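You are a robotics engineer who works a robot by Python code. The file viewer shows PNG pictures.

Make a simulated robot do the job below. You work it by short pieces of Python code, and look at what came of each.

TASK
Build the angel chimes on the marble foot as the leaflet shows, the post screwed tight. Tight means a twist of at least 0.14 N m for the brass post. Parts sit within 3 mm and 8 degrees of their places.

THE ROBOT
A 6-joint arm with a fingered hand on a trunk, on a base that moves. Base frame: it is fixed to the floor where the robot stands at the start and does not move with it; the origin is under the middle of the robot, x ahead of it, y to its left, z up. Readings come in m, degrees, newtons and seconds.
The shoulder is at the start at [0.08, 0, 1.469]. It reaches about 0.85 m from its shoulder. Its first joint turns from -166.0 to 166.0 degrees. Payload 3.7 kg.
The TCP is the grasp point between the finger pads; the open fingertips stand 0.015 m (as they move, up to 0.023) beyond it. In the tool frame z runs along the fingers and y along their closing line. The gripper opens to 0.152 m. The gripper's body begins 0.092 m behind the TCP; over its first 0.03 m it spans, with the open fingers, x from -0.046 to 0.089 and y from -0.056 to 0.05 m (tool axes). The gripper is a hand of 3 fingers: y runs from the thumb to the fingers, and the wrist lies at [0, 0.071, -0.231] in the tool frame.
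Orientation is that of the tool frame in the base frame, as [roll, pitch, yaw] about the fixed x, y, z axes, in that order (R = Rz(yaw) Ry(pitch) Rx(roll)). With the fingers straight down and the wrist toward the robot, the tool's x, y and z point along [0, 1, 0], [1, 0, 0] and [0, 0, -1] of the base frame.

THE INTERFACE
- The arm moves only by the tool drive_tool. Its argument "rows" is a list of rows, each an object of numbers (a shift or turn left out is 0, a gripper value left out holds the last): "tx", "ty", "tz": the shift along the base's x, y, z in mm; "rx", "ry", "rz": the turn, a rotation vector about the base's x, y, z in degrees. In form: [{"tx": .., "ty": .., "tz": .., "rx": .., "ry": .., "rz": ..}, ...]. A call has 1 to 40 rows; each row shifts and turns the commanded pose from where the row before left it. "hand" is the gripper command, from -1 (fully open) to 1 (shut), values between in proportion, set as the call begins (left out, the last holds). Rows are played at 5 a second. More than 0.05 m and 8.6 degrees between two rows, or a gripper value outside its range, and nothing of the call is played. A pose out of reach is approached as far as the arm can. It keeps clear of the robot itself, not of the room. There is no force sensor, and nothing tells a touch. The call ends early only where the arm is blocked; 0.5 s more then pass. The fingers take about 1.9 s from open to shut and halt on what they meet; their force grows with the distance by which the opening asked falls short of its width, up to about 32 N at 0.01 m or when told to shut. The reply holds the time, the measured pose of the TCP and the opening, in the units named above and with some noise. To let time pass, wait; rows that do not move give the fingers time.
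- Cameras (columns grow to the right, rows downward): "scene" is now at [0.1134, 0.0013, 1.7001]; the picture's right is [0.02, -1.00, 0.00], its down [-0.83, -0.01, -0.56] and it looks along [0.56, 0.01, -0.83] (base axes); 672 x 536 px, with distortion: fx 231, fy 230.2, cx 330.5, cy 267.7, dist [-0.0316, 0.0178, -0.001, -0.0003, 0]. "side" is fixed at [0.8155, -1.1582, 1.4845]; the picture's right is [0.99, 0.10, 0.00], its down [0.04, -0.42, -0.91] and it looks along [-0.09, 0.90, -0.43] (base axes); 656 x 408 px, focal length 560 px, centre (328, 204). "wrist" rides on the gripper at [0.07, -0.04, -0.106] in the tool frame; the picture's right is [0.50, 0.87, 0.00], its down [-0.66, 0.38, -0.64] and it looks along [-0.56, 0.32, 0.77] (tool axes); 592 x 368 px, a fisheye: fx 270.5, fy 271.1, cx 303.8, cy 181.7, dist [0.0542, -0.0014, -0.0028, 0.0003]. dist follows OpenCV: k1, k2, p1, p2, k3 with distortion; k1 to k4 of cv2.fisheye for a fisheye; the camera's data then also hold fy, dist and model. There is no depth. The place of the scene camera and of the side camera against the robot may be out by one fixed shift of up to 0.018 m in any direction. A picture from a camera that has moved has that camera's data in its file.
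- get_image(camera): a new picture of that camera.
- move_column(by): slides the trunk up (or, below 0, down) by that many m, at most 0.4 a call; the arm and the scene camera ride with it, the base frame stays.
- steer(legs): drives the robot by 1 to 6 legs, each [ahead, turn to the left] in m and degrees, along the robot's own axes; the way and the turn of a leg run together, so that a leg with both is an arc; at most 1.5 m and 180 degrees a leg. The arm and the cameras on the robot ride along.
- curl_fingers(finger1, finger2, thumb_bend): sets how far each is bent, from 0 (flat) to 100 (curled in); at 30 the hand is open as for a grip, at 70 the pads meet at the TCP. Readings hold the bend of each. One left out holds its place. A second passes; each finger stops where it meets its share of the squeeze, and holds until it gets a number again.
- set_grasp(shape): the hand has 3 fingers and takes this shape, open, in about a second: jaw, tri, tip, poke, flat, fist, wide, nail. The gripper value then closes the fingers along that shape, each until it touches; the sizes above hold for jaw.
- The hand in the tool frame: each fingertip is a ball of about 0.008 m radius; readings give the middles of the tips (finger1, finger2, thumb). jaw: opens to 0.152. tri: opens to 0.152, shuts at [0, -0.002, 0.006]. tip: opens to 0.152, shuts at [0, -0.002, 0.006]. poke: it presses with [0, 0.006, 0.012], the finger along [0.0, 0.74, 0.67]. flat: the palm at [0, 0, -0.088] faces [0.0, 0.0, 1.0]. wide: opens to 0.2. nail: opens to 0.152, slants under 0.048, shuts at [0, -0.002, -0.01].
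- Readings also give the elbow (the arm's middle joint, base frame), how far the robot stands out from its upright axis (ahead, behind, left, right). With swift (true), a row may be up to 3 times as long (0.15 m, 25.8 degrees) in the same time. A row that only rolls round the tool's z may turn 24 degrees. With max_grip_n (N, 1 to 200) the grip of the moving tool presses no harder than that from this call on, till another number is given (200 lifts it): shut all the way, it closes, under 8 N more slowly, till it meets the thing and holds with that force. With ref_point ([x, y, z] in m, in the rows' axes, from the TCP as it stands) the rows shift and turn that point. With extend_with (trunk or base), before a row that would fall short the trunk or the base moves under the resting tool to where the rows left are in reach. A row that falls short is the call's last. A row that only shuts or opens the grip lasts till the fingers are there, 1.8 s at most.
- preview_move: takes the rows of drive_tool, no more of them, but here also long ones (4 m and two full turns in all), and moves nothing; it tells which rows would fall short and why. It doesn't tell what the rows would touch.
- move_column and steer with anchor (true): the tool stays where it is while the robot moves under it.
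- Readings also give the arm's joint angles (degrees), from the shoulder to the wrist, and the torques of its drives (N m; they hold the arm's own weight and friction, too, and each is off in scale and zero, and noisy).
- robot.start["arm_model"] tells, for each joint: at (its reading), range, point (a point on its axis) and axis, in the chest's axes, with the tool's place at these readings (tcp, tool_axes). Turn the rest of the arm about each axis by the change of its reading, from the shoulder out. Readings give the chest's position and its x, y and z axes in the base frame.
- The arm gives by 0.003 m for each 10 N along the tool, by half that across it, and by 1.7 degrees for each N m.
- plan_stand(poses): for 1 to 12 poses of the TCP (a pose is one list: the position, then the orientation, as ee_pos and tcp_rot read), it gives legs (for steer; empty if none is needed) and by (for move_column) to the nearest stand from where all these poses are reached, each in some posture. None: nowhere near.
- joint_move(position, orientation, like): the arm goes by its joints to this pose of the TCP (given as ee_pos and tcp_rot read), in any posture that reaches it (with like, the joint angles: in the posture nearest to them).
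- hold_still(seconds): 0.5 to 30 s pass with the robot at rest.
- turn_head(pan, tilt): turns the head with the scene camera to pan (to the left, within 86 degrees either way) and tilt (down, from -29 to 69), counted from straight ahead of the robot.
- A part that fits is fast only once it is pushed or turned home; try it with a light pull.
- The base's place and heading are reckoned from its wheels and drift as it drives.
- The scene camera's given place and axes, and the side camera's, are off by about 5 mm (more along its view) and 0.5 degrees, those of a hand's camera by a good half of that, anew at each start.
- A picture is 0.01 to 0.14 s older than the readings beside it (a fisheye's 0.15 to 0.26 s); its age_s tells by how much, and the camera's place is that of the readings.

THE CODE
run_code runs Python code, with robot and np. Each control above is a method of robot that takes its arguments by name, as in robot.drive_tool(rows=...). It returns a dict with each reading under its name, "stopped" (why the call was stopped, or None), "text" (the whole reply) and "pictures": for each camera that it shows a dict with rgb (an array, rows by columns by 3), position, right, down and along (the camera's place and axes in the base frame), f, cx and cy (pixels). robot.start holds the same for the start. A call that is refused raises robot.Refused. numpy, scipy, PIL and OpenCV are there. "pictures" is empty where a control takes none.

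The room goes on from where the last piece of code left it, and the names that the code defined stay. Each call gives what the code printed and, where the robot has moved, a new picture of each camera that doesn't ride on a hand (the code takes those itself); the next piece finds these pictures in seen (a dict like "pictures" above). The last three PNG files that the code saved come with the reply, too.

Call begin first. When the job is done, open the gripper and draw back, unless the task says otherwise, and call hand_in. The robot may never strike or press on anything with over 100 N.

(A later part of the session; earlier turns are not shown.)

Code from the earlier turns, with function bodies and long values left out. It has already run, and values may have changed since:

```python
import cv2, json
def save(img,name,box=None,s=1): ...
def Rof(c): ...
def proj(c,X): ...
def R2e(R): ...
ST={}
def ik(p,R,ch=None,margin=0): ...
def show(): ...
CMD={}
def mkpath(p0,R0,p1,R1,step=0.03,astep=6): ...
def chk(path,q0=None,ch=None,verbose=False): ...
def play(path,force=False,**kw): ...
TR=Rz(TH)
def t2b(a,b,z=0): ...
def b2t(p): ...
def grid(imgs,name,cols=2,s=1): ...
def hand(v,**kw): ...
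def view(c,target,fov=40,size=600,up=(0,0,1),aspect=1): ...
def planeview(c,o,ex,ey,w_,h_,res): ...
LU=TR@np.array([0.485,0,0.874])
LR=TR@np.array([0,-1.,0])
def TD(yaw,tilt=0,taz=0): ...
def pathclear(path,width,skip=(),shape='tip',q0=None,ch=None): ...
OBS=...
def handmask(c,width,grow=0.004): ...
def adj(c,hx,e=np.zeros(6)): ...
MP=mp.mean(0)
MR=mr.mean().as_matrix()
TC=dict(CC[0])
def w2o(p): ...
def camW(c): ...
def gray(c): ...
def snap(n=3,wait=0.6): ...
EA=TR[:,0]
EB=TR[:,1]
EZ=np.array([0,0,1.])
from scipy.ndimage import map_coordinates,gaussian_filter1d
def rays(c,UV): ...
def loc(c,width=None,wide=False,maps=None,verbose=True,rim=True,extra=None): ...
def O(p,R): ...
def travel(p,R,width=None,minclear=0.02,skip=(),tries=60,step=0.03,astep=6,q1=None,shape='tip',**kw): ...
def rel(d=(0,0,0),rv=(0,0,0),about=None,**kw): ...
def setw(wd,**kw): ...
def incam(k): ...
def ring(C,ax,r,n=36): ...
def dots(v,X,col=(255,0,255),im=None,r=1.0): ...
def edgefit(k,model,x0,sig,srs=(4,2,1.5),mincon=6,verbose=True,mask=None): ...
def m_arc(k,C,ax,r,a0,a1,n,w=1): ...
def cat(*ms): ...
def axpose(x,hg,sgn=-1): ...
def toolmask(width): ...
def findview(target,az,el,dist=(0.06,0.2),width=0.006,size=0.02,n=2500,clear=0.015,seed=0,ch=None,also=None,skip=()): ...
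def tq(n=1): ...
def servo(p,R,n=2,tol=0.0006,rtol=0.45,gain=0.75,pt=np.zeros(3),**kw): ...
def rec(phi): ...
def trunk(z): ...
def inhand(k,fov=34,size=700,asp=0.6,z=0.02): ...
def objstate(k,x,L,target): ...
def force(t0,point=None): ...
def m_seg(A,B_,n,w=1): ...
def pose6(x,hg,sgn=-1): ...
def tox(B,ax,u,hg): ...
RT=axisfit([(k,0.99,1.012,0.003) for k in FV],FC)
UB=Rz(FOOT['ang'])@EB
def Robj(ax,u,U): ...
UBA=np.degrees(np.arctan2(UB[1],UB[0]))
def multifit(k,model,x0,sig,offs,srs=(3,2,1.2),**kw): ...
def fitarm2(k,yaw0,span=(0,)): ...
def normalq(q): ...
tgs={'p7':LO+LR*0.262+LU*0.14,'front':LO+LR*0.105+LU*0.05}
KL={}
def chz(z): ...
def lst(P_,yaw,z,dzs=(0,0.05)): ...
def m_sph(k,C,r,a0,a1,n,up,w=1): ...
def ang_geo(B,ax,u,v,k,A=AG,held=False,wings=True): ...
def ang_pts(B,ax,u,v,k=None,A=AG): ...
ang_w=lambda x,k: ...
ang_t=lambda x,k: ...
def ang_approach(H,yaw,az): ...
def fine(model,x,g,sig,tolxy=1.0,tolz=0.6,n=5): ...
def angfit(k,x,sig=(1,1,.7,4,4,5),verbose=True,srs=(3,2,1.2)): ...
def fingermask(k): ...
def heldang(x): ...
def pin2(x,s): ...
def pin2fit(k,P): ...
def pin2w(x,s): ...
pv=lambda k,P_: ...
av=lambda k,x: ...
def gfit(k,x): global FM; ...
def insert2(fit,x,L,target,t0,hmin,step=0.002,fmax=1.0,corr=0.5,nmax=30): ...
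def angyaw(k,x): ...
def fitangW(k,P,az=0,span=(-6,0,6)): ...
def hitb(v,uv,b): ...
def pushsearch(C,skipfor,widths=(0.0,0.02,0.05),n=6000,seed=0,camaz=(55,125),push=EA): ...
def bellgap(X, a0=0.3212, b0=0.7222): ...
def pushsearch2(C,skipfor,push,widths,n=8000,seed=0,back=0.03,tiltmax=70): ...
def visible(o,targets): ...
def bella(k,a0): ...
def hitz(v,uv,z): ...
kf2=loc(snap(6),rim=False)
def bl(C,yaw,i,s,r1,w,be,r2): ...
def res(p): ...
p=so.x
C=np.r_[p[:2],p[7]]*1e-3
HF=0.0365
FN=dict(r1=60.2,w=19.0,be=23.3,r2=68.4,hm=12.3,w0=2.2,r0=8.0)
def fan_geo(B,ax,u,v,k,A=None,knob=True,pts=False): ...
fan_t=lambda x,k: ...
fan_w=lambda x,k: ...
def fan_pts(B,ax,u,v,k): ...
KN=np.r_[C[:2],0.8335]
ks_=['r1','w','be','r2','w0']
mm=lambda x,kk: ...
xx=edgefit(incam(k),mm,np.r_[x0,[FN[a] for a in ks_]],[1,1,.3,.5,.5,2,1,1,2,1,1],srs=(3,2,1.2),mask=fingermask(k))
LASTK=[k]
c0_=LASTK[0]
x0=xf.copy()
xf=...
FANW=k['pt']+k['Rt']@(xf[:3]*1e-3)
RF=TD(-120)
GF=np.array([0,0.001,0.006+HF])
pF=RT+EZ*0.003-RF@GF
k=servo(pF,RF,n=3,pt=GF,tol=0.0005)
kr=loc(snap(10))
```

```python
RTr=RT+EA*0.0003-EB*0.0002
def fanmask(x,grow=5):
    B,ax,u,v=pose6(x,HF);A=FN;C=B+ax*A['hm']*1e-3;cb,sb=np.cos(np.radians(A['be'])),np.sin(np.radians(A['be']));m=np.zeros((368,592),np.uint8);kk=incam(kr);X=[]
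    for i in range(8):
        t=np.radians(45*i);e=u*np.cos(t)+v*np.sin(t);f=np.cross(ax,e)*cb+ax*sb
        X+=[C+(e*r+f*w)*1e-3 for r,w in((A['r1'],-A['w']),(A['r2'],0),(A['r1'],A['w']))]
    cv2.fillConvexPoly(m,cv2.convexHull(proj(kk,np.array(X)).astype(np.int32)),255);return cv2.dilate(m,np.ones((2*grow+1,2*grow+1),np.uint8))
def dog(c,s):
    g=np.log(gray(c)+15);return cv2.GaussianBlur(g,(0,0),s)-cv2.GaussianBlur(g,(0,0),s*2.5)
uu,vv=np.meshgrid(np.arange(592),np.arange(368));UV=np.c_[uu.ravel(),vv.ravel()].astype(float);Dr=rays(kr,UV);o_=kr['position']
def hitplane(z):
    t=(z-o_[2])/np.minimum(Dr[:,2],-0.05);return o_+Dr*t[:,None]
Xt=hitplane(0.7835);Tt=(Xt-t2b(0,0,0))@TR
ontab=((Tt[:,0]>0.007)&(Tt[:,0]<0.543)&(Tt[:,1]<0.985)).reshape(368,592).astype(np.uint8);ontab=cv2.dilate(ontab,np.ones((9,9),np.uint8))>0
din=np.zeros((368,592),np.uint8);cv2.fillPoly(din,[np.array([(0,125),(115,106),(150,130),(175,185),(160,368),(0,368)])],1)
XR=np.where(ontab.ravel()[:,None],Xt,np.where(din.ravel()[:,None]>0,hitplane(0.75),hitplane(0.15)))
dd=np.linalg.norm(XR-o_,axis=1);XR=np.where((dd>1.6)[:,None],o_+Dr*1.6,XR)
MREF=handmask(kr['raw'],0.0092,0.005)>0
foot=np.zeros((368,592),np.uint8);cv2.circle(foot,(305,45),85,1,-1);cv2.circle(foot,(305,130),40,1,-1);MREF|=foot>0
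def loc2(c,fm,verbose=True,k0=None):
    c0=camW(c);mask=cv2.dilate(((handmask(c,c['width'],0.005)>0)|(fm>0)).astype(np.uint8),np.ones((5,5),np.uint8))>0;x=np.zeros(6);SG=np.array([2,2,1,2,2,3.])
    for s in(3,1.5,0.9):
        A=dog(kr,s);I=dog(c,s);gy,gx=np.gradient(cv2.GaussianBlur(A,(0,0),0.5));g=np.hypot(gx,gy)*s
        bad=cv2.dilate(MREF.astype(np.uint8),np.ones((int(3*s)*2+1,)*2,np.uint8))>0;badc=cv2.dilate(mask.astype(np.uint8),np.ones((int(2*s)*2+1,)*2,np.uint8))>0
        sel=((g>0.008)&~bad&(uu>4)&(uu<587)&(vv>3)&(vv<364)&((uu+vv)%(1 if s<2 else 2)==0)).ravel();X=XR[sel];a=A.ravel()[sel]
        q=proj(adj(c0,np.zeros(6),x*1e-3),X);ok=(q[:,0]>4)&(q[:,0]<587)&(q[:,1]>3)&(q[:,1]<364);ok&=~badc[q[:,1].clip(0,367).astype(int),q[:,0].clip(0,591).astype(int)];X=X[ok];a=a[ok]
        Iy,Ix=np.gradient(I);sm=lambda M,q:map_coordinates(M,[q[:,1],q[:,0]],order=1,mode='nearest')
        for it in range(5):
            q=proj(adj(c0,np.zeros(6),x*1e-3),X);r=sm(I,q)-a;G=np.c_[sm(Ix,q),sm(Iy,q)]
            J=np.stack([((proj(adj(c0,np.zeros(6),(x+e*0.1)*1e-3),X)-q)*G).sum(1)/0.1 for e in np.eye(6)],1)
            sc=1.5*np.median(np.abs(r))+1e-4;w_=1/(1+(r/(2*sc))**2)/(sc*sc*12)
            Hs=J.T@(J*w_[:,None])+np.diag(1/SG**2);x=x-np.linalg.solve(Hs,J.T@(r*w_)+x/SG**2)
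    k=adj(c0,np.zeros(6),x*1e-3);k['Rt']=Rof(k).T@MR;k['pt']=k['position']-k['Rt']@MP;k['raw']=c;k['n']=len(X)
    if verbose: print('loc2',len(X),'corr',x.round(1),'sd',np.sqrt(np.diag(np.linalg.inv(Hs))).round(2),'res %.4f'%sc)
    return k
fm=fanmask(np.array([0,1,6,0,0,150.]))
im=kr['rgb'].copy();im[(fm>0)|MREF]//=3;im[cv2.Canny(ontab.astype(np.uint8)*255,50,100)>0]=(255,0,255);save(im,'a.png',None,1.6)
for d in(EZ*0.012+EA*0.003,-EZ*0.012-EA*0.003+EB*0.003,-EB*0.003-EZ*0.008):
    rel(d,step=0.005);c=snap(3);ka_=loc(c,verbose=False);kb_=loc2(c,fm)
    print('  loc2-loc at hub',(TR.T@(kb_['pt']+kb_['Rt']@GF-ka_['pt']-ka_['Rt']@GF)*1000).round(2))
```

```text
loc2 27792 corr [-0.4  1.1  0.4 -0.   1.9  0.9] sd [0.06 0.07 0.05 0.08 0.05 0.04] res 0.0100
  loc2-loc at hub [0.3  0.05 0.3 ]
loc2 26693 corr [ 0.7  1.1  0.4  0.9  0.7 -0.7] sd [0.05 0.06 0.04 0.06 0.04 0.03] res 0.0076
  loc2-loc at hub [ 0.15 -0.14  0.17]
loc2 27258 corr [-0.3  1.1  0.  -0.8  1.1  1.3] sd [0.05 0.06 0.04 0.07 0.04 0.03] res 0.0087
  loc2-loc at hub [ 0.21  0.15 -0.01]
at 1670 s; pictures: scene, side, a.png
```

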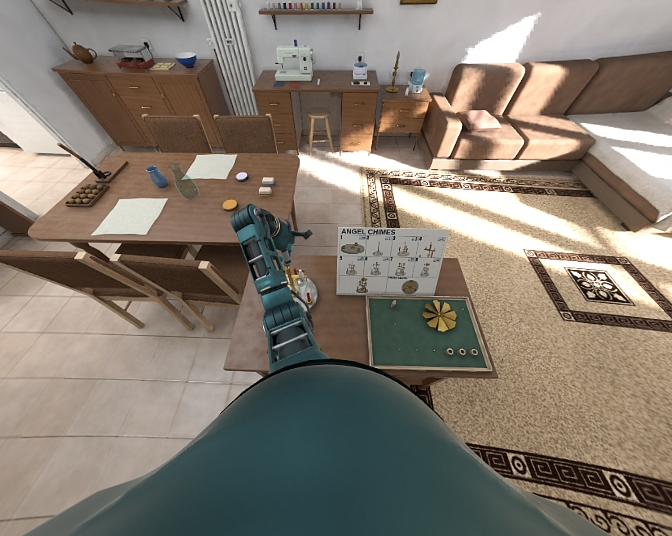

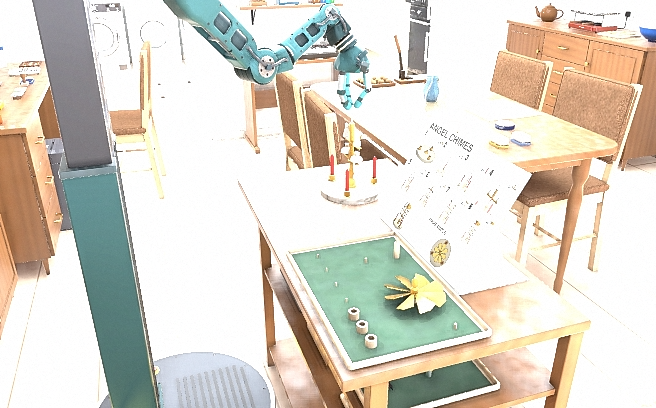

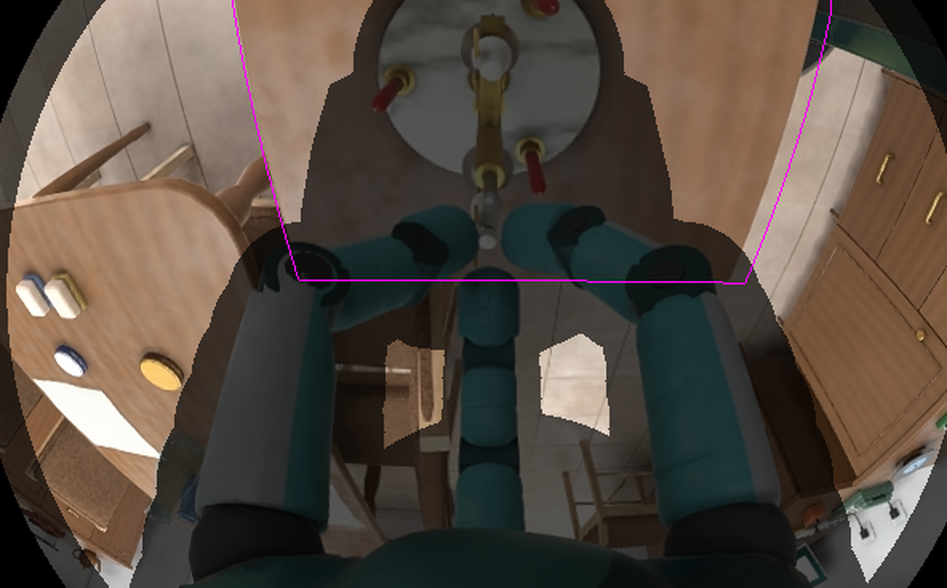

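```python
rel(EZ*0.015,step=0.008)
travel(t2b(0.27,0.62,1.07),TD(-130),step=0.025,minclear=0.03)
travel(t2b(0.2,0.4,1.0),TD(-150),step=0.03,minclear=0.035)
trunk(1.333);setw(0.03)
R=TD(-165);pw=np.r_[FANW[:2],0.8335+0.045]-R@np.array([0,0.001,0.006]);q1=[q for q in ik(*O(pw,R),None,3) if normalq(q)][0]
travel(pw+EZ*0.02,R,step=0.025,q1=q1,minclear=0.03);rel(-EZ*0.02,step=0.008)
k=loc(snap(4),rim=False,verbose=False);LASTK=[k]
x0=np.r_[k['Rt'].T@(FANW-k['pt'])*1000,xf[3:]]
xf=multifit(incam(k),fan_t,x0,[2,2,1.5,.5,.5,1],[(a,b,0) for a in(-2,0,2) for b in(-2,0,2)],srs=(3,2,1.2),mask=fingermask(k));print('pred',x0.round(1))
def fanservo(x,g,n=1,tolxy=0.7,tolz=0.7):
    k=LASTK[0]
    for i in range(n):
        d=x[:3]-np.array(g)
        if np.linalg.norm(d[:2])<tolxy and abs(d[2])<tolz: break
        c0=LASTK[0];rel(CMD['R']@d*(0.6e-3 if np.linalg.norm(d)<2 else 1e-3),step=0.005);k=loc(snap(3,0.5),rim=False,verbose=False);LASTK[0]=k
        x0=x.copy();x0[:3]=k['Rt'].T@(c0['pt']+c0['Rt']@(x[:3]*1e-3)-k['pt'])*1000
        x=edgefit(incam(k),fan_t,x0,[1.5,1.5,1.5,.4,.4,1],srs=(4,2,1.2),mask=fingermask(k),verbose=False);print('  in tool',x.round(1),'predicted',x0[:3].round(1))
    return k,x
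k,xf=fanservo(xf,[0,1,25]);k,xf=fanservo(xf,[0,1,12]);k,xf=fanservo(xf,[-0.1,1,5.8],n=5)
save(dots(inhand(k,66,900,1,0.03),fan_pts(*pose6(xf,HF),incam(k))),'a.png');show()
```

```text
loc: too few features
   9.61 [  0.2  -0.6  50.4   0.4   0.4 150.8]
   9.61 [  0.2  -0.6  50.4   0.4   0.4 150.8]
   9.61 [  0.2  -0.6  50.4   0.4   0.4 150.8]
pred [  0.5   0.4  49.6   0.4   0.5 150.4]
loc: too few features
  in tool [ -0.5   1.4  26.2   0.5   0.4 150.8] predicted [-1.5  1.1 27.3]
loc: too few features
  in tool [  0.2   0.2  11.7   0.3   0.4 150.9] predicted [ 1.6 -1.3 11.7]
loc: too few features
  in tool [ -0.5   1.5   5.8   0.3   0.2 150.8] predicted [-1.8  2.4  5. ]
t 1687.9 pos [0.9105, -0.157, 0.8386] rot [179.7, -0.2, -139.4] w 0.0293 q [42.3, 46.2, 0.0, 39.8, -25.5, -53.7, -138.2] base [0.2877, 0.0166, 25.6] chz 1.3349 stopped None
at 1688 s; pictures: scene, side, a.png
```

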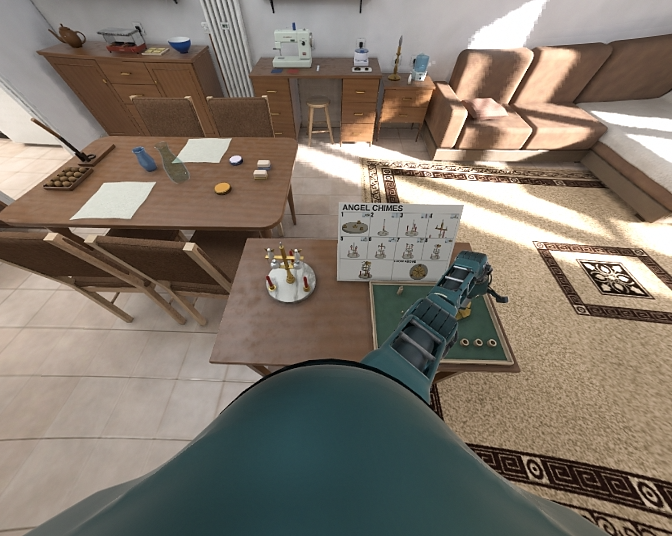

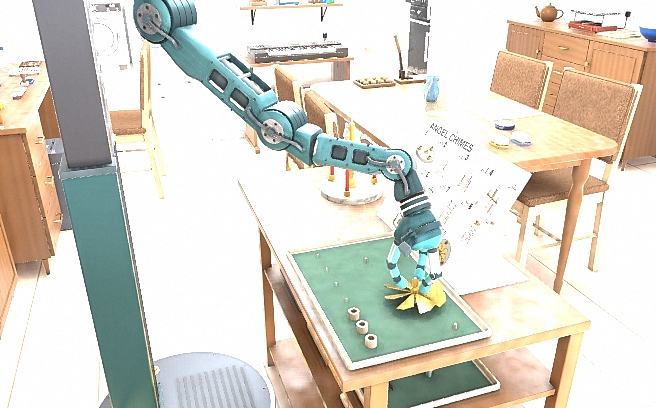

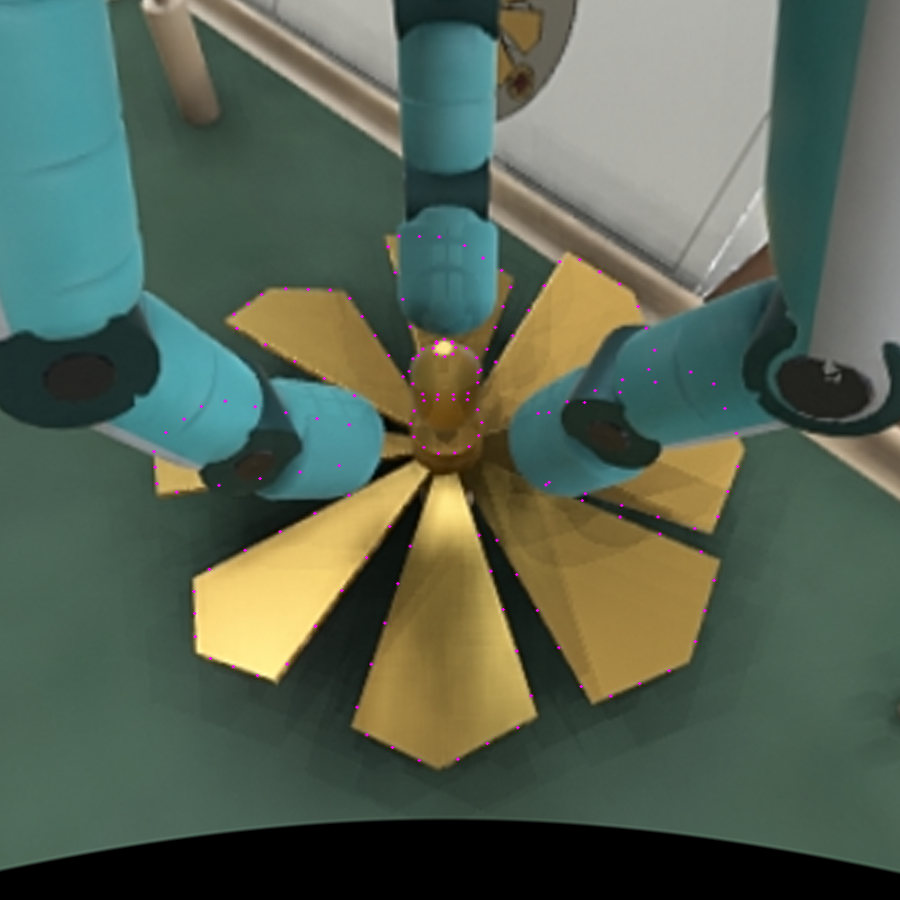

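```python
setw(0.021);hand(1,max_grip_n=8);print(ST['fingertips'],ST['gripper_width'])
def ffit(k,x,verbose=False): return edgefit(incam(k),fan_t,x,[1.5,1.5,1.5,3,3,3],srs=(4,2,1.2),mask=fingermask(k),verbose=verbose)
kb=snap(3);xa=ffit(kb,xf,True)
t0=tq(2)
for dz in(0.004,0.006,0.01):
    rel(EZ*dz,step=0.002);print(force(t0).round(1))
kc=snap(3);xa2=ffit(kc,xa,True)
rel(EZ*0.03,step=0.008);kc=snap(4);xf=ffit(kc,xa2,True);print(ST['fingertips'],ST['gripper_width'])
grid([dots(inhand(k_,66,650,1,0.03),fan_pts(*pose6(x_,HF),incam(k_))) for k_,x_ in((kb,xa),(kc,xf))],'a.png');show()
```

```text
[[0.0112, 0.0059, 0.0059], [-0.0117, 0.0071, 0.0048], [0.0004, -0.013, 0.0059]] 0.0113
edgefit 96 / 136 med px 0.20 [ -1.1    1.28   4.9    0.37   0.28 150.64] sd [0.07 0.07 0.1  0.11 0.11 0.05]
[ 0.7 -0.3 -0.2]
[ 0.4 -0.1  0.2]
[ 0.  -0.   0.1]
edgefit 94 / 136 med px 0.21 [ -1.12   1.23   4.98  -0.64   0.06 150.61] sd [0.07 0.07 0.11 0.11 0.12 0.05]
edgefit 89 / 136 med px 0.27 [ -1.24   1.09   5.11  -0.62  -0.44 150.55] sd [0.07 0.07 0.11 0.12 0.12 0.06]
[[0.0112, 0.0059, 0.0059], [-0.0107, 0.0074, 0.0057], [0.0004, -0.013, 0.0059]] 0.0113
t 1699.0 pos [0.9101, -0.1571, 0.8883] rot [179.7, -0.2, -139.4] w 0.0113 q [42.3, 44.6, 0.0, 53.8, -22.5, -65.2, -144.1] base [0.2877, 0.0166, 25.6] chz 1.3349 stopped None
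at 1699 s; pictures: scene, side, a.png
```

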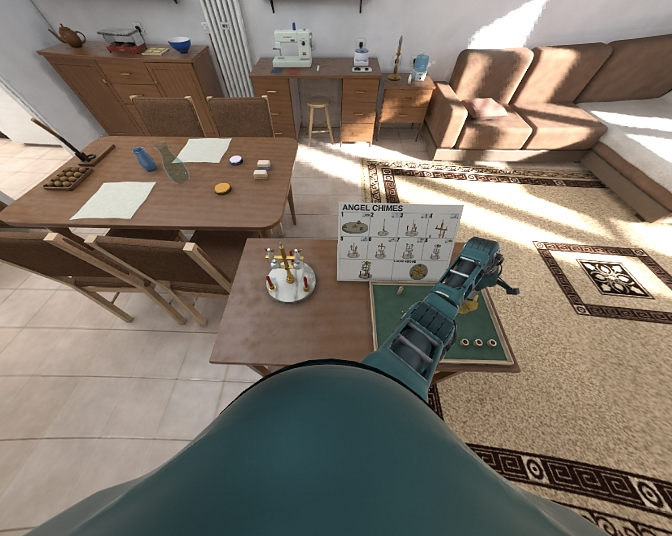

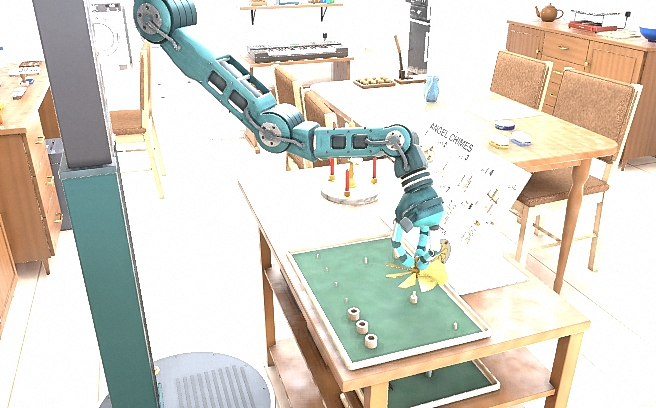

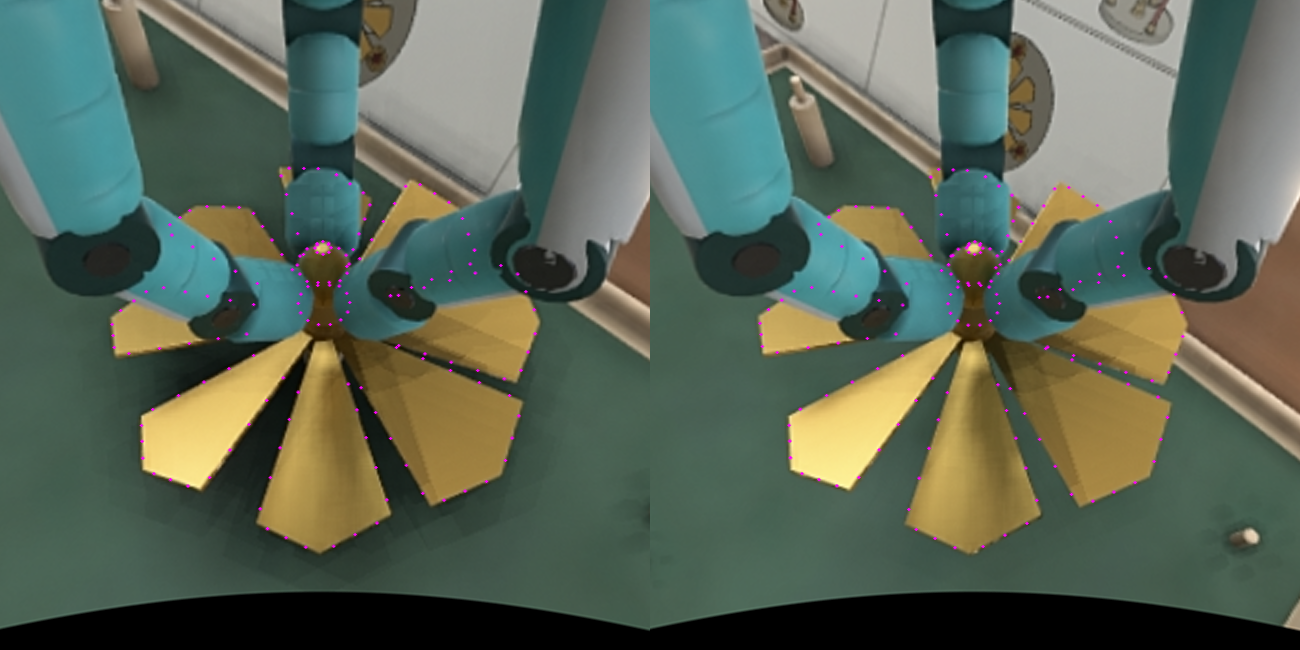

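```python
OBS.pop('fank');OBS['fan']=('c',0.2356,0.1678,0.009,0.78,0.812)
def heldfan(x):
    B,ax,u,v=pose6(x,HF);C_=B+ax*0.0123
    return np.r_[[np.r_[q,0.010] for q in ring(C_,ax,0.06,28)],[np.r_[q,0.008] for q in ring(C_,ax,0.042,20)],[np.r_[q,0.006] for q in ring(C_,ax,0.022,12)],[np.r_[B+ax*0.007,0.008]]]
HELD=heldfan(xf)
rel(EZ*0.04-EA*0.03,step=0.012)
travel(t2b(0.2,0.4,1.0),TD(-150),step=0.02,minclear=0.035)
trunk(1.452)
B,ax,u,v=pose6(xf,HF)
# blade 0 points away from the camera; it goes along the bar
RFp=Robj(ax,u,UB);print(R2e(TR.T@RFp))
ph=RTr+EZ*0.022-RFp@B
travel(t2b(0.25,0.60,1.085),TD(-128),step=0.02,minclear=0.035)
path=mkpath(CMD['p'],CMD['R'],*O(ph,RFp),0.012);ok=chk(path);cl=pathclear(path,0.011);print(ok,cl)
assert ok[0] and cl[0]>0.012
play(path)
c=snap(4);xf=ffit(c,xf,True);fm=fanmask(xf);k=loc2(c,fm);objstate(k,xf,HF,RTr)
save(dots(inhand(k,66,900,1,0.03),fan_pts(*pose6(xf,HF),incam(k))),'a.png');show()
```

```text
[-179.5552    0.6171 -119.8111]
(True, 'margin 11 maxstep 3', array([ -24.9638,   38.7144,    0.    ,   83.3899,  -31.8121,  -94.7925, -135.3575])) (0.0205, 'post', 14)
edgefit 97 / 136 med px 0.23 [ -1.25   0.84   5.46   0.72  -0.52 150.05] sd [0.08 0.07 0.11 0.12 0.11 0.06]
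loc2 26969 corr [-0.6  0.8  0.7 -1.   1.3 -0.1] sd [0.07 0.09 0.06 0.1  0.06 0.04] res 0.0122
  bottom-target mm [ 2.7  1.4 25.1] tilt [-0.46 -0.99]
t 1713.0 pos [0.7399, 0.4172, 1.087] rot [-179.6, 0.4, -94.6] w 0.0115 q [-24.9, 39.1, 0.0, 83.1, -31.9, -94.9, -135.6] base [0.2876, 0.0166, 25.6] chz 1.4498 stopped None
at 1713 s; pictures: scene, side, a.png
```

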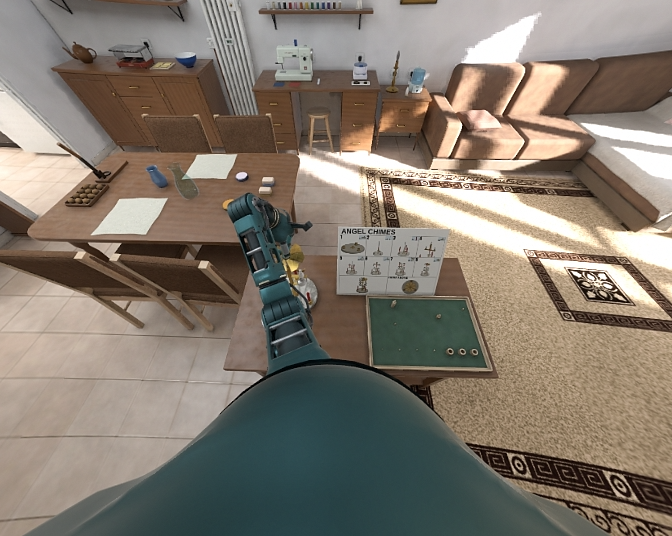

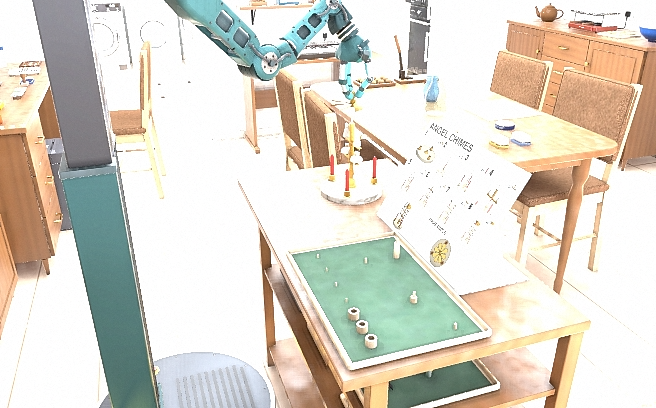

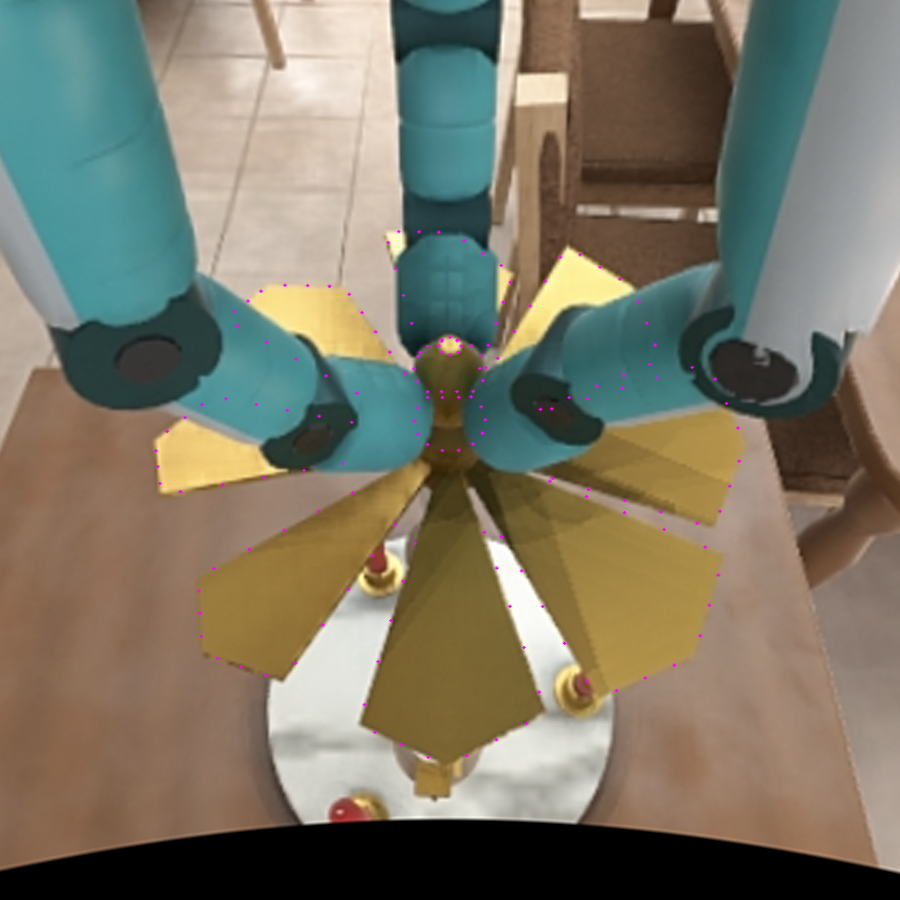

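```python
def fstate(x,n=3,wait=0.5):
    c=snap(n,wait);x=ffit(c,x);k=loc2(c,fanmask(x),False);B,ax=axpose(x,HF);Bw=k['pt']+k['Rt']@B
    return k,x,Bw,np.degrees(TR.T@k['Rt']@ax)[:2]
def fanyaw(k,x): u=k['Rt']@pose6(x,HF)[2];return np.degrees(np.arctan2(u[1],u[0]))-UBA
Bw=k['pt']+k['Rt']@axpose(xf,HF)[0];rel(RTr+EZ*0.011-Bw,step=0.005)
for i in range(6):
    k,xf,Bw,tl=fstate(xf);d=RTr+EZ*0.005-Bw;print((TR.T@(Bw-RTr)*1000).round(1),'tilt',tl.round(1),xf.round(1))
    if np.linalg.norm(d[:2])<0.0005 and abs(d[2])<0.0015: break
    rel(d*(0.6 if np.linalg.norm(d)<0.002 else 1),step=0.004)
t0=tq(2)
def fins(xf,hmin,t0,step=0.0015,fmax=1.0,corr=0.4,nmax=14):
    for i in range(nmax):
        k,xf,Bw,tl=fstate(xf,2,0.5 if i==0 else 0);d=Bw-RTr;F=force(t0,w2o(Bw));print('  at',(TR.T@d*1000).round(1),'F',F.round(1),'tilt',tl.round(1),'x',xf.round(1))
        if F[2]<-fmax or np.abs(F[:2]).max()>2 or d[2]<hmin+0.0004 or np.abs(tl).max()>5: break
        rel(np.r_[-d[:2]*corr,-min(step,d[2]-hmin)],step=0.001)
    return k,xf,d,F
k,xf,d,F=fins(xf,-0.007,t0);print('yaw',fanyaw(k,xf))
```

```text
[-0.7  1.   9.6] tilt [-0.7 -1.1] [ -1.2   0.9   5.5   0.9  -0.3 150.1]
[-0.2 -0.2  4.9] tilt [-0.8 -0.6] [ -1.1   0.7   5.2   0.6   0.  149.9]
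  at [ 0.3 -0.1  4.9] F [ 0.1  0.  -0.1] tilt [-1.4 -1. ] x [ -1.1   0.6   5.3   1.2   0.3 149.8]
  at [0.4 0.1 3.6] F [ 0.  0. -0.] tilt [-1.5 -1.1] x [ -1.1   0.7   5.4   1.4   0.4 149.7]
  at [0.3 0.9 1.6] F [-0.1 -0.   0.1] tilt [-1.  -0.8] x [ -1.1   0.6   5.3   0.9   0.1 149.7]
  at [-0.6 -0.5  1.6] F [ 0.  0. -0.] tilt [-0.8 -0.6] x [ -1.2   0.6   5.2   0.6  -0.  149.6]
  at [-0.2 -0.5  0.1] F [-0.1  0.1  0. ] tilt [-0.9 -0.7] x [ -1.1   0.6   5.2   0.7   0.1 149.6]
  at [-0.1 -0.5 -1.6] F [-0.1  0.   0.3] tilt [-0.7 -0.6] x [ -1.1   0.6   5.2   0.6  -0.1 149.6]
  at [-0.1  0.6 -3.7] F [-0.2 -0.   0.2] tilt [-0.4 -0.6] x [ -1.2   0.7   5.3   0.4  -0.3 149.5]
  at [ 0.4  0.  -5.8] F [-0.1 -0.   0.1] tilt [-0.6 -0.7] x [ -1.2   0.6   5.2   0.6  -0.2 149.4]
  at [-0.  -0.1 -7.2] F [-0.1  0.   0.1] tilt [ 0.1 -0.5] x [ -1.    0.6   5.1   0.1  -0.7 149.4]
yaw 1.1106388386257322
at 1729 s; pictures: scene, side
```

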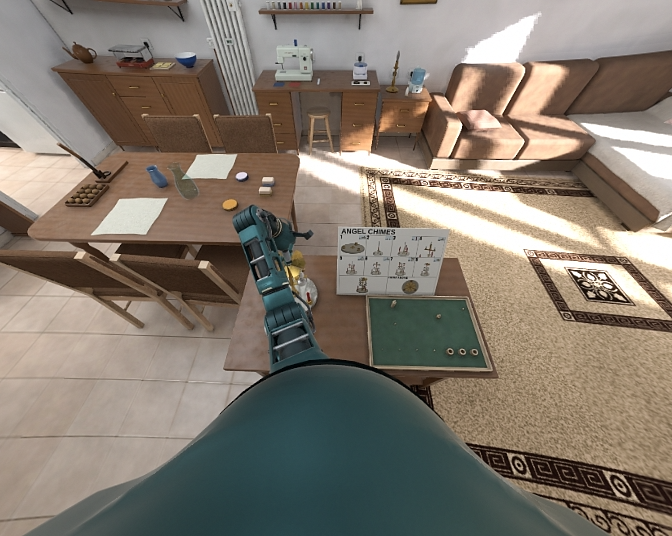

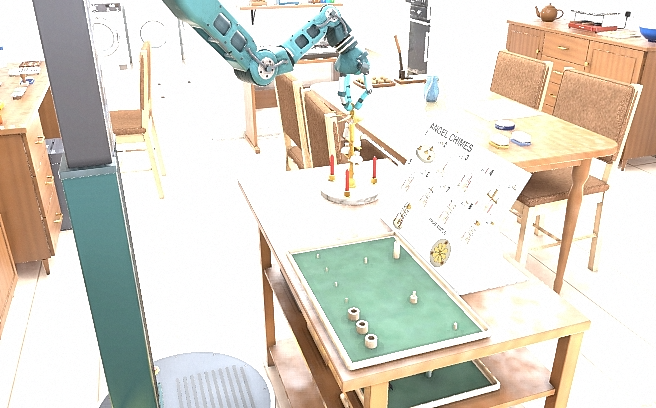

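```python
rel(rv=(0,0,-1.5),about=CMD['R']@axpose(xf,HF)[0])
t0=tq(2)
k,xf,d,F=fins(xf,-0.024,t0,step=0.002,fmax=1.2,nmax=14);print('yaw',fanyaw(k,xf))
```

```text
at [ 0.4  0.9 -7.7] F [ 0.1  0.1 -0.2] tilt [-0.7 -0.4] x [ -1.1   0.6   5.3   0.4  -0.  149.4]
  at [ 0.6  0.1 -9.3] F [ 0.1  0.  -0.2] tilt [-0.8 -0.5] x [ -1.    0.6   5.3   0.5   0.1 149.1]
  at [  0.2   0.5 -11. ] F [ 0.  -0.  -0.3] tilt [-0.8 -1. ] x [ -1.1   0.5   5.3   0.9  -0.2 149.1]
  at [  0.3   0.5 -13.9] F [-0.1 -0.2 -0. ] tilt [-1.7 -2.2] x [ -1.1   0.6   5.4   2.4  -0.1 149.1]
  at [  0.8   0.4 -15.5] F [ 0.2 -0.3 -0.3] tilt [-0.  -1.5] x [ -1.2   0.5   5.3   1.   -1.1 149. ]
  at [  0.6   0.7 -17.1] F [-0.  -0.8 -0.7] tilt [-0.9 -2.9] x [ -1.2   0.5   5.3   2.5  -1.1 149. ]
  at [  0.7   0.7 -17.3] F [-0.6 -0.9 -3.4] tilt [-1.7 -3.4] x [ -1.    0.6   4.9   3.3  -0.8 148.9]
yaw 0.4617492953772313
at 1742 s; pictures: scene, side
```

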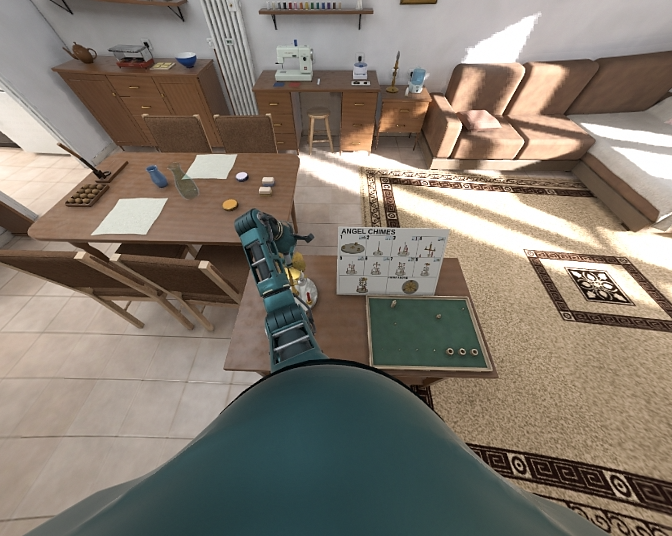

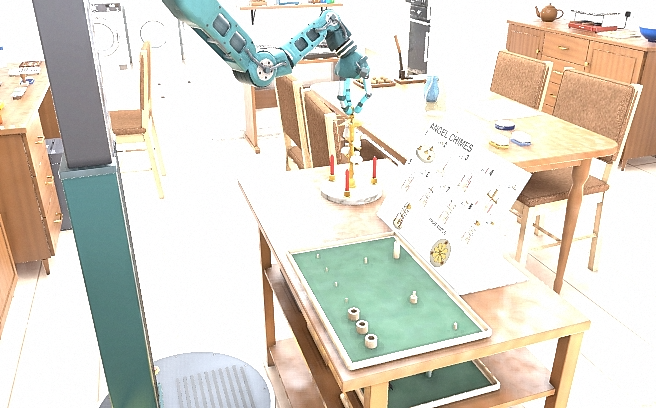

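```python
tl=np.array([-1.7,-3.4])
rel(EZ*0.0015-TR@np.r_[np.radians(tl)*HF*0.9,0],step=0.001)
k,xf,Bw,tl=fstate(xf);print((TR.T@(Bw-RTr)*1000).round(1),tl.round(1),force(t0,w2o(Bw)).round(1))
for i in range(4):
    rel(-EZ*0.001-TR@np.r_[np.radians(tl)*HF*0.5,0],step=0.001)
    k,xf,Bw,tl=fstate(xf);F=force(t0,w2o(Bw));print((TR.T@(Bw-RTr)*1000).round(1),'tilt',tl.round(1),'F',F.round(1),xf.round(1),'yaw %.1f'%fanyaw(k,xf))
    if F[2]<-2: break
```

```text
[  0.2   1.  -17.3] [-0.9 -1.2] [-0.1  0.5 -1. ]
[  0.3   1.  -17.3] tilt [-1.1 -1.3] F [-0.1  0.3 -2.9] [ -1.2   0.7   4.6   1.3  -0.2 149.1] yaw 0.2
at 1746 s; pictures: scene, side
```

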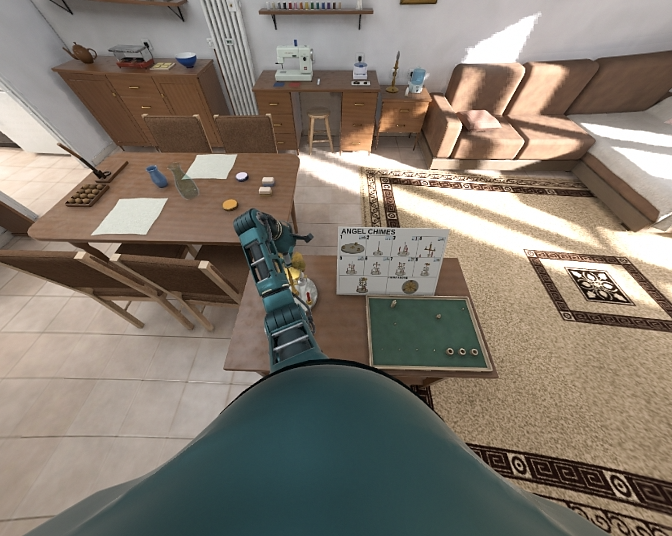

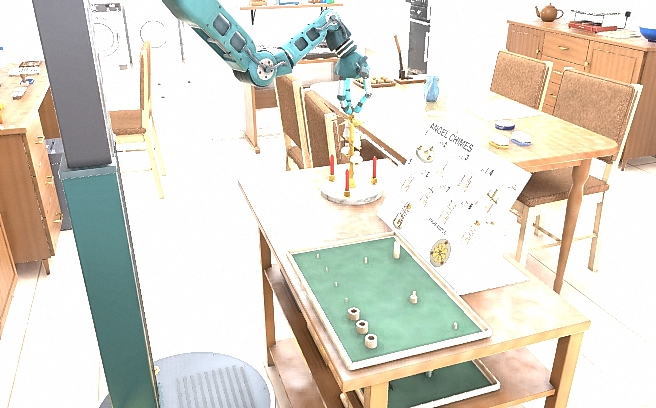

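```python
rel(EZ*0.0007,step=0.001)
setw(0.022);HELD=np.zeros((0,4))
k,xf,Bw,tl=fstate(xf);print((TR.T@(Bw-RTr)*1000).round(1),'tilt',tl.round(1),'yaw %.1f'%fanyaw(k,xf))
setw(0.032);c0_=k
rel(EZ*0.022,step=0.005)
c=snap(4);k=loc2(c,fanmask(xf+np.array([0,0,22,0,0,0])));x0=xf.copy();x0[:3]=k['Rt'].T@(c0_['pt']+c0_['Rt']@(xf[:3]*1e-3)-k['pt'])*1000
xf2=ffit(c,x0,True);objstate(k,xf2,HF,RTr);print('yaw %.1f'%fanyaw(k,xf2))
OBS['fanT']=('c',0.3236,0.7617,0.069,1.006,1.025);OBS['fanK']=('c',0.3236,0.7617,0.008,1.0,1.052)
save(dots(inhand(k,66,900,1,0.05),fan_pts(*pose6(xf2,HF),incam(k))),'a.png');show()
```

```text
[  0.2   0.4 -17.3] tilt [-0.7  0.3] yaw 0.2
loc2 25161 corr [ 1.   1.6 -0.6 -1.5  1.7  0.7] sd [0.05 0.06 0.04 0.06 0.04 0.03] res 0.0082
edgefit 99 / 136 med px 0.24 [ -1.09   0.48  26.42  -0.43   0.24 148.92] sd [0.09 0.08 0.14 0.15 0.14 0.06]
  bottom-target mm [ -0.    0.3 -17.6] tilt [-0.51  0.39]
yaw 0.3
t 1750.9 pos [0.737, 0.4165, 1.0657] rot [-179.6, 0.5, -95.8] w 0.0311 q [-25.2, 37.3, 0.0, 81.6, -32.5, -92.8, -132.7] base [0.2876, 0.0167, 25.6] chz 1.4498 stopped None
at 1751 s; pictures: scene, side, a.png
```

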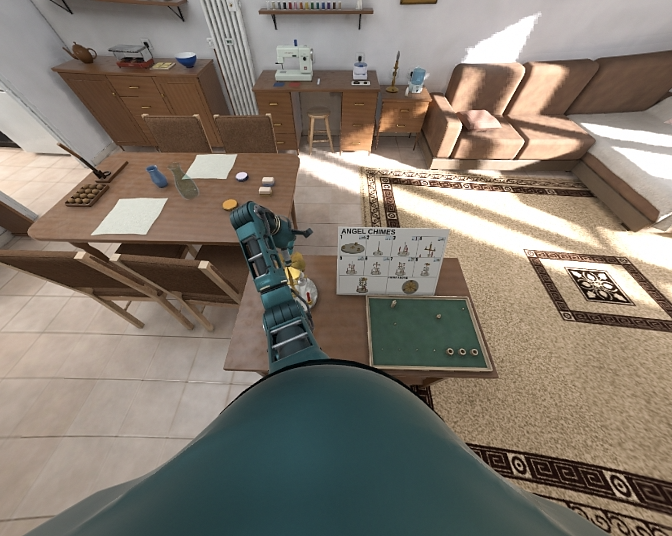

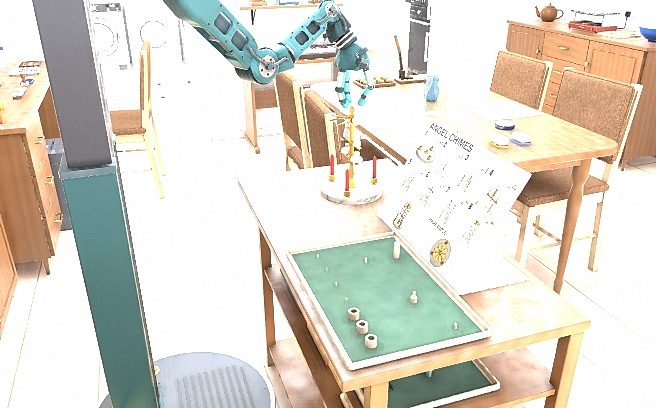

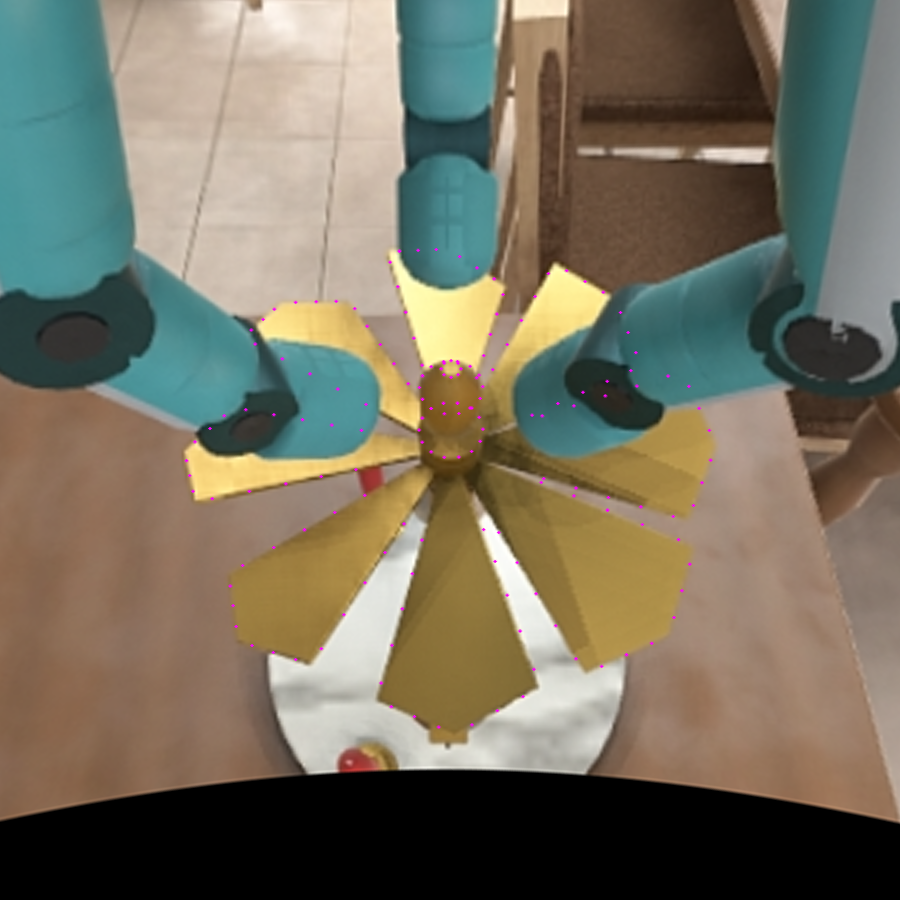

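```python
rel(EZ*0.03,step=0.01)
travel(t2b(0.24,0.62,1.085),TD(-130),step=0.02,minclear=0.035)
travel(t2b(0.17,0.56,1.0),TD(-150),step=0.025,minclear=0.035)
trunk(1.41);setw(0.0)
vs=[o for o in findview(np.r_[RT[:2],0.925],(12,28),(8,24),dist=(0.24,0.34),width=0.0,size=0.085,n=5000,clear=0.04) if normalq(o[4])]
print(len(vs))
for o in vs[:6]: print(round(o[1],3),b2t(o[2]),o[4].round(0),b2t(o[2]+o[3]@MP))
```

```text
436
0.276 [0.1348 0.7984 0.9782] [-44.  -3.   0. 126. -40. -93. -91.] [0.0809 0.6891 1.0358]
0.276 [0.1549 0.8054 1.0213] [-29.  -2.   0. 132. -16. -97. -76.] [0.079  0.6948 1.0341]
0.276 [0.2099 0.6004 0.9467] [  -9.   -3.    0.  119.  -22. -109.  -23.] [0.0826 0.6364 0.9723]
0.279 [0.1257 0.7641 0.9623] [ -40.  -12.    0.  128.  -37.  -78. -101.] [0.0889 0.6523 1.0279]
0.279 [0.1376 0.7884 0.9977] [-33.  -5.   0. 132. -24. -91. -91.] [0.0839 0.6702 1.0339]
0.278 [0.135  0.7649 0.9925] [-15. -15.   0. 132.  -2. -71. -96.] [0.0838 0.6402 0.9937]
at 1760 s; pictures: scene, side
```

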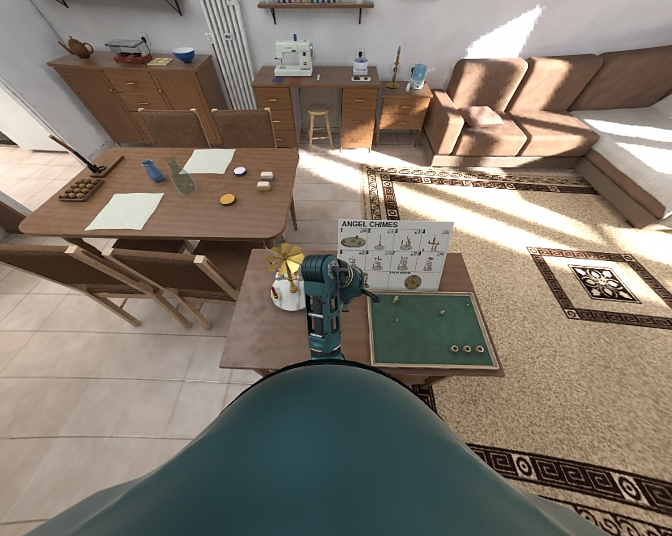

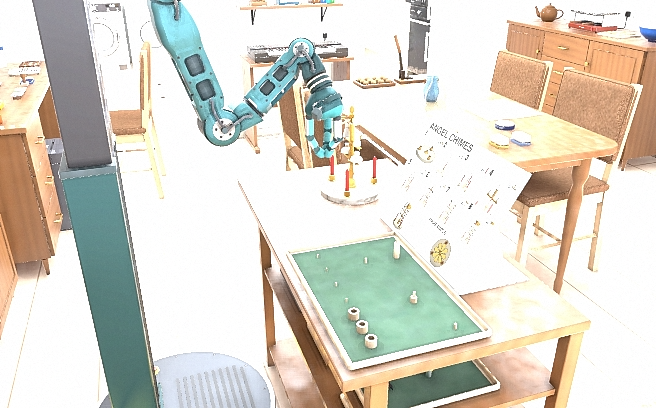

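```python
m0=toolmask(0.0)
tg=[np.r_[RT[:2],z] for z in(0.80,0.9,1.0,1.05)]+[np.r_[RT[:2],z]+EB*s*0.07 for z in(0.8,0.95,1.015) for s in(-1,1)]+[np.r_[RT[:2],0.79]-EA*0.09]
def vis2(o):
    uv=proj(TC,(np.array(tg)-o[2])@o[3]);return sum(3<u<589 and 3<v<365 and m0[int(v),int(u)]==0 for u,v in uv)
v3=sorted([o for o in vs if o[4][3]<135],key=lambda o:(-vis2(o),o[0]))
for o in v3[:4]: print(vis2(o),round(o[1],3),b2t(o[2]),o[4].round(0),b2t(o[2]+o[3]@MP))
o=v3[0];travel(o[2],o[3],step=0.02,minclear=0.04,q1=min(ik(*O(o[2],o[3]),None,3),key=lambda q:np.abs(q-o[4]).sum()))
kfin=loc(snap(8));show()
a_=view(kfin,np.r_[RT[:2],0.925],62,1000,EZ,0.8)['rgb']
b_=planeview(KL['front'],tgs['front']-LR*0.033+LU*0.04,LR,-LU,0.064,0.08,0.00008)
grid([a_,b_],'a.png')
```

```text
11 0.333 [0.082  0.7533 0.9308] [-73. -11.   0. 108. -80. -95. -86.] [0.0161 0.6874 1.0282]
10 0.308 [0.1108 0.7613 0.9817] [-48. -12.   0. 132. -47. -86. -96.] [0.063  0.6553 1.0498]
10 0.32 [0.0971 0.7697 0.9511] [-64. -15.   0. 120. -67. -88. -76.] [0.031  0.6734 1.0183]
10 0.337 [0.0826 0.7704 0.9379] [-74. -12.   0. 110. -78. -97. -74.] [0.0072 0.6892 1.0146]
loc 9 43 med 0.23 corr [-0.4  1.6 -0.   0.6  0.7  0.9] sd [0.3 0.4 0.5 0.9 1.  1. ]
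t 1763.1 pos [0.5244, 0.3086, 0.9314] rot [-140.8, 8.4, -87.0] w 0.0 q [-72.8, -11.3, 0.0, 107.6, -79.6, -94.7, -86.9] base [0.2876, 0.0167, 25.6] chz 1.4121 stopped None
at 1763 s; pictures: scene, side, a.png
```

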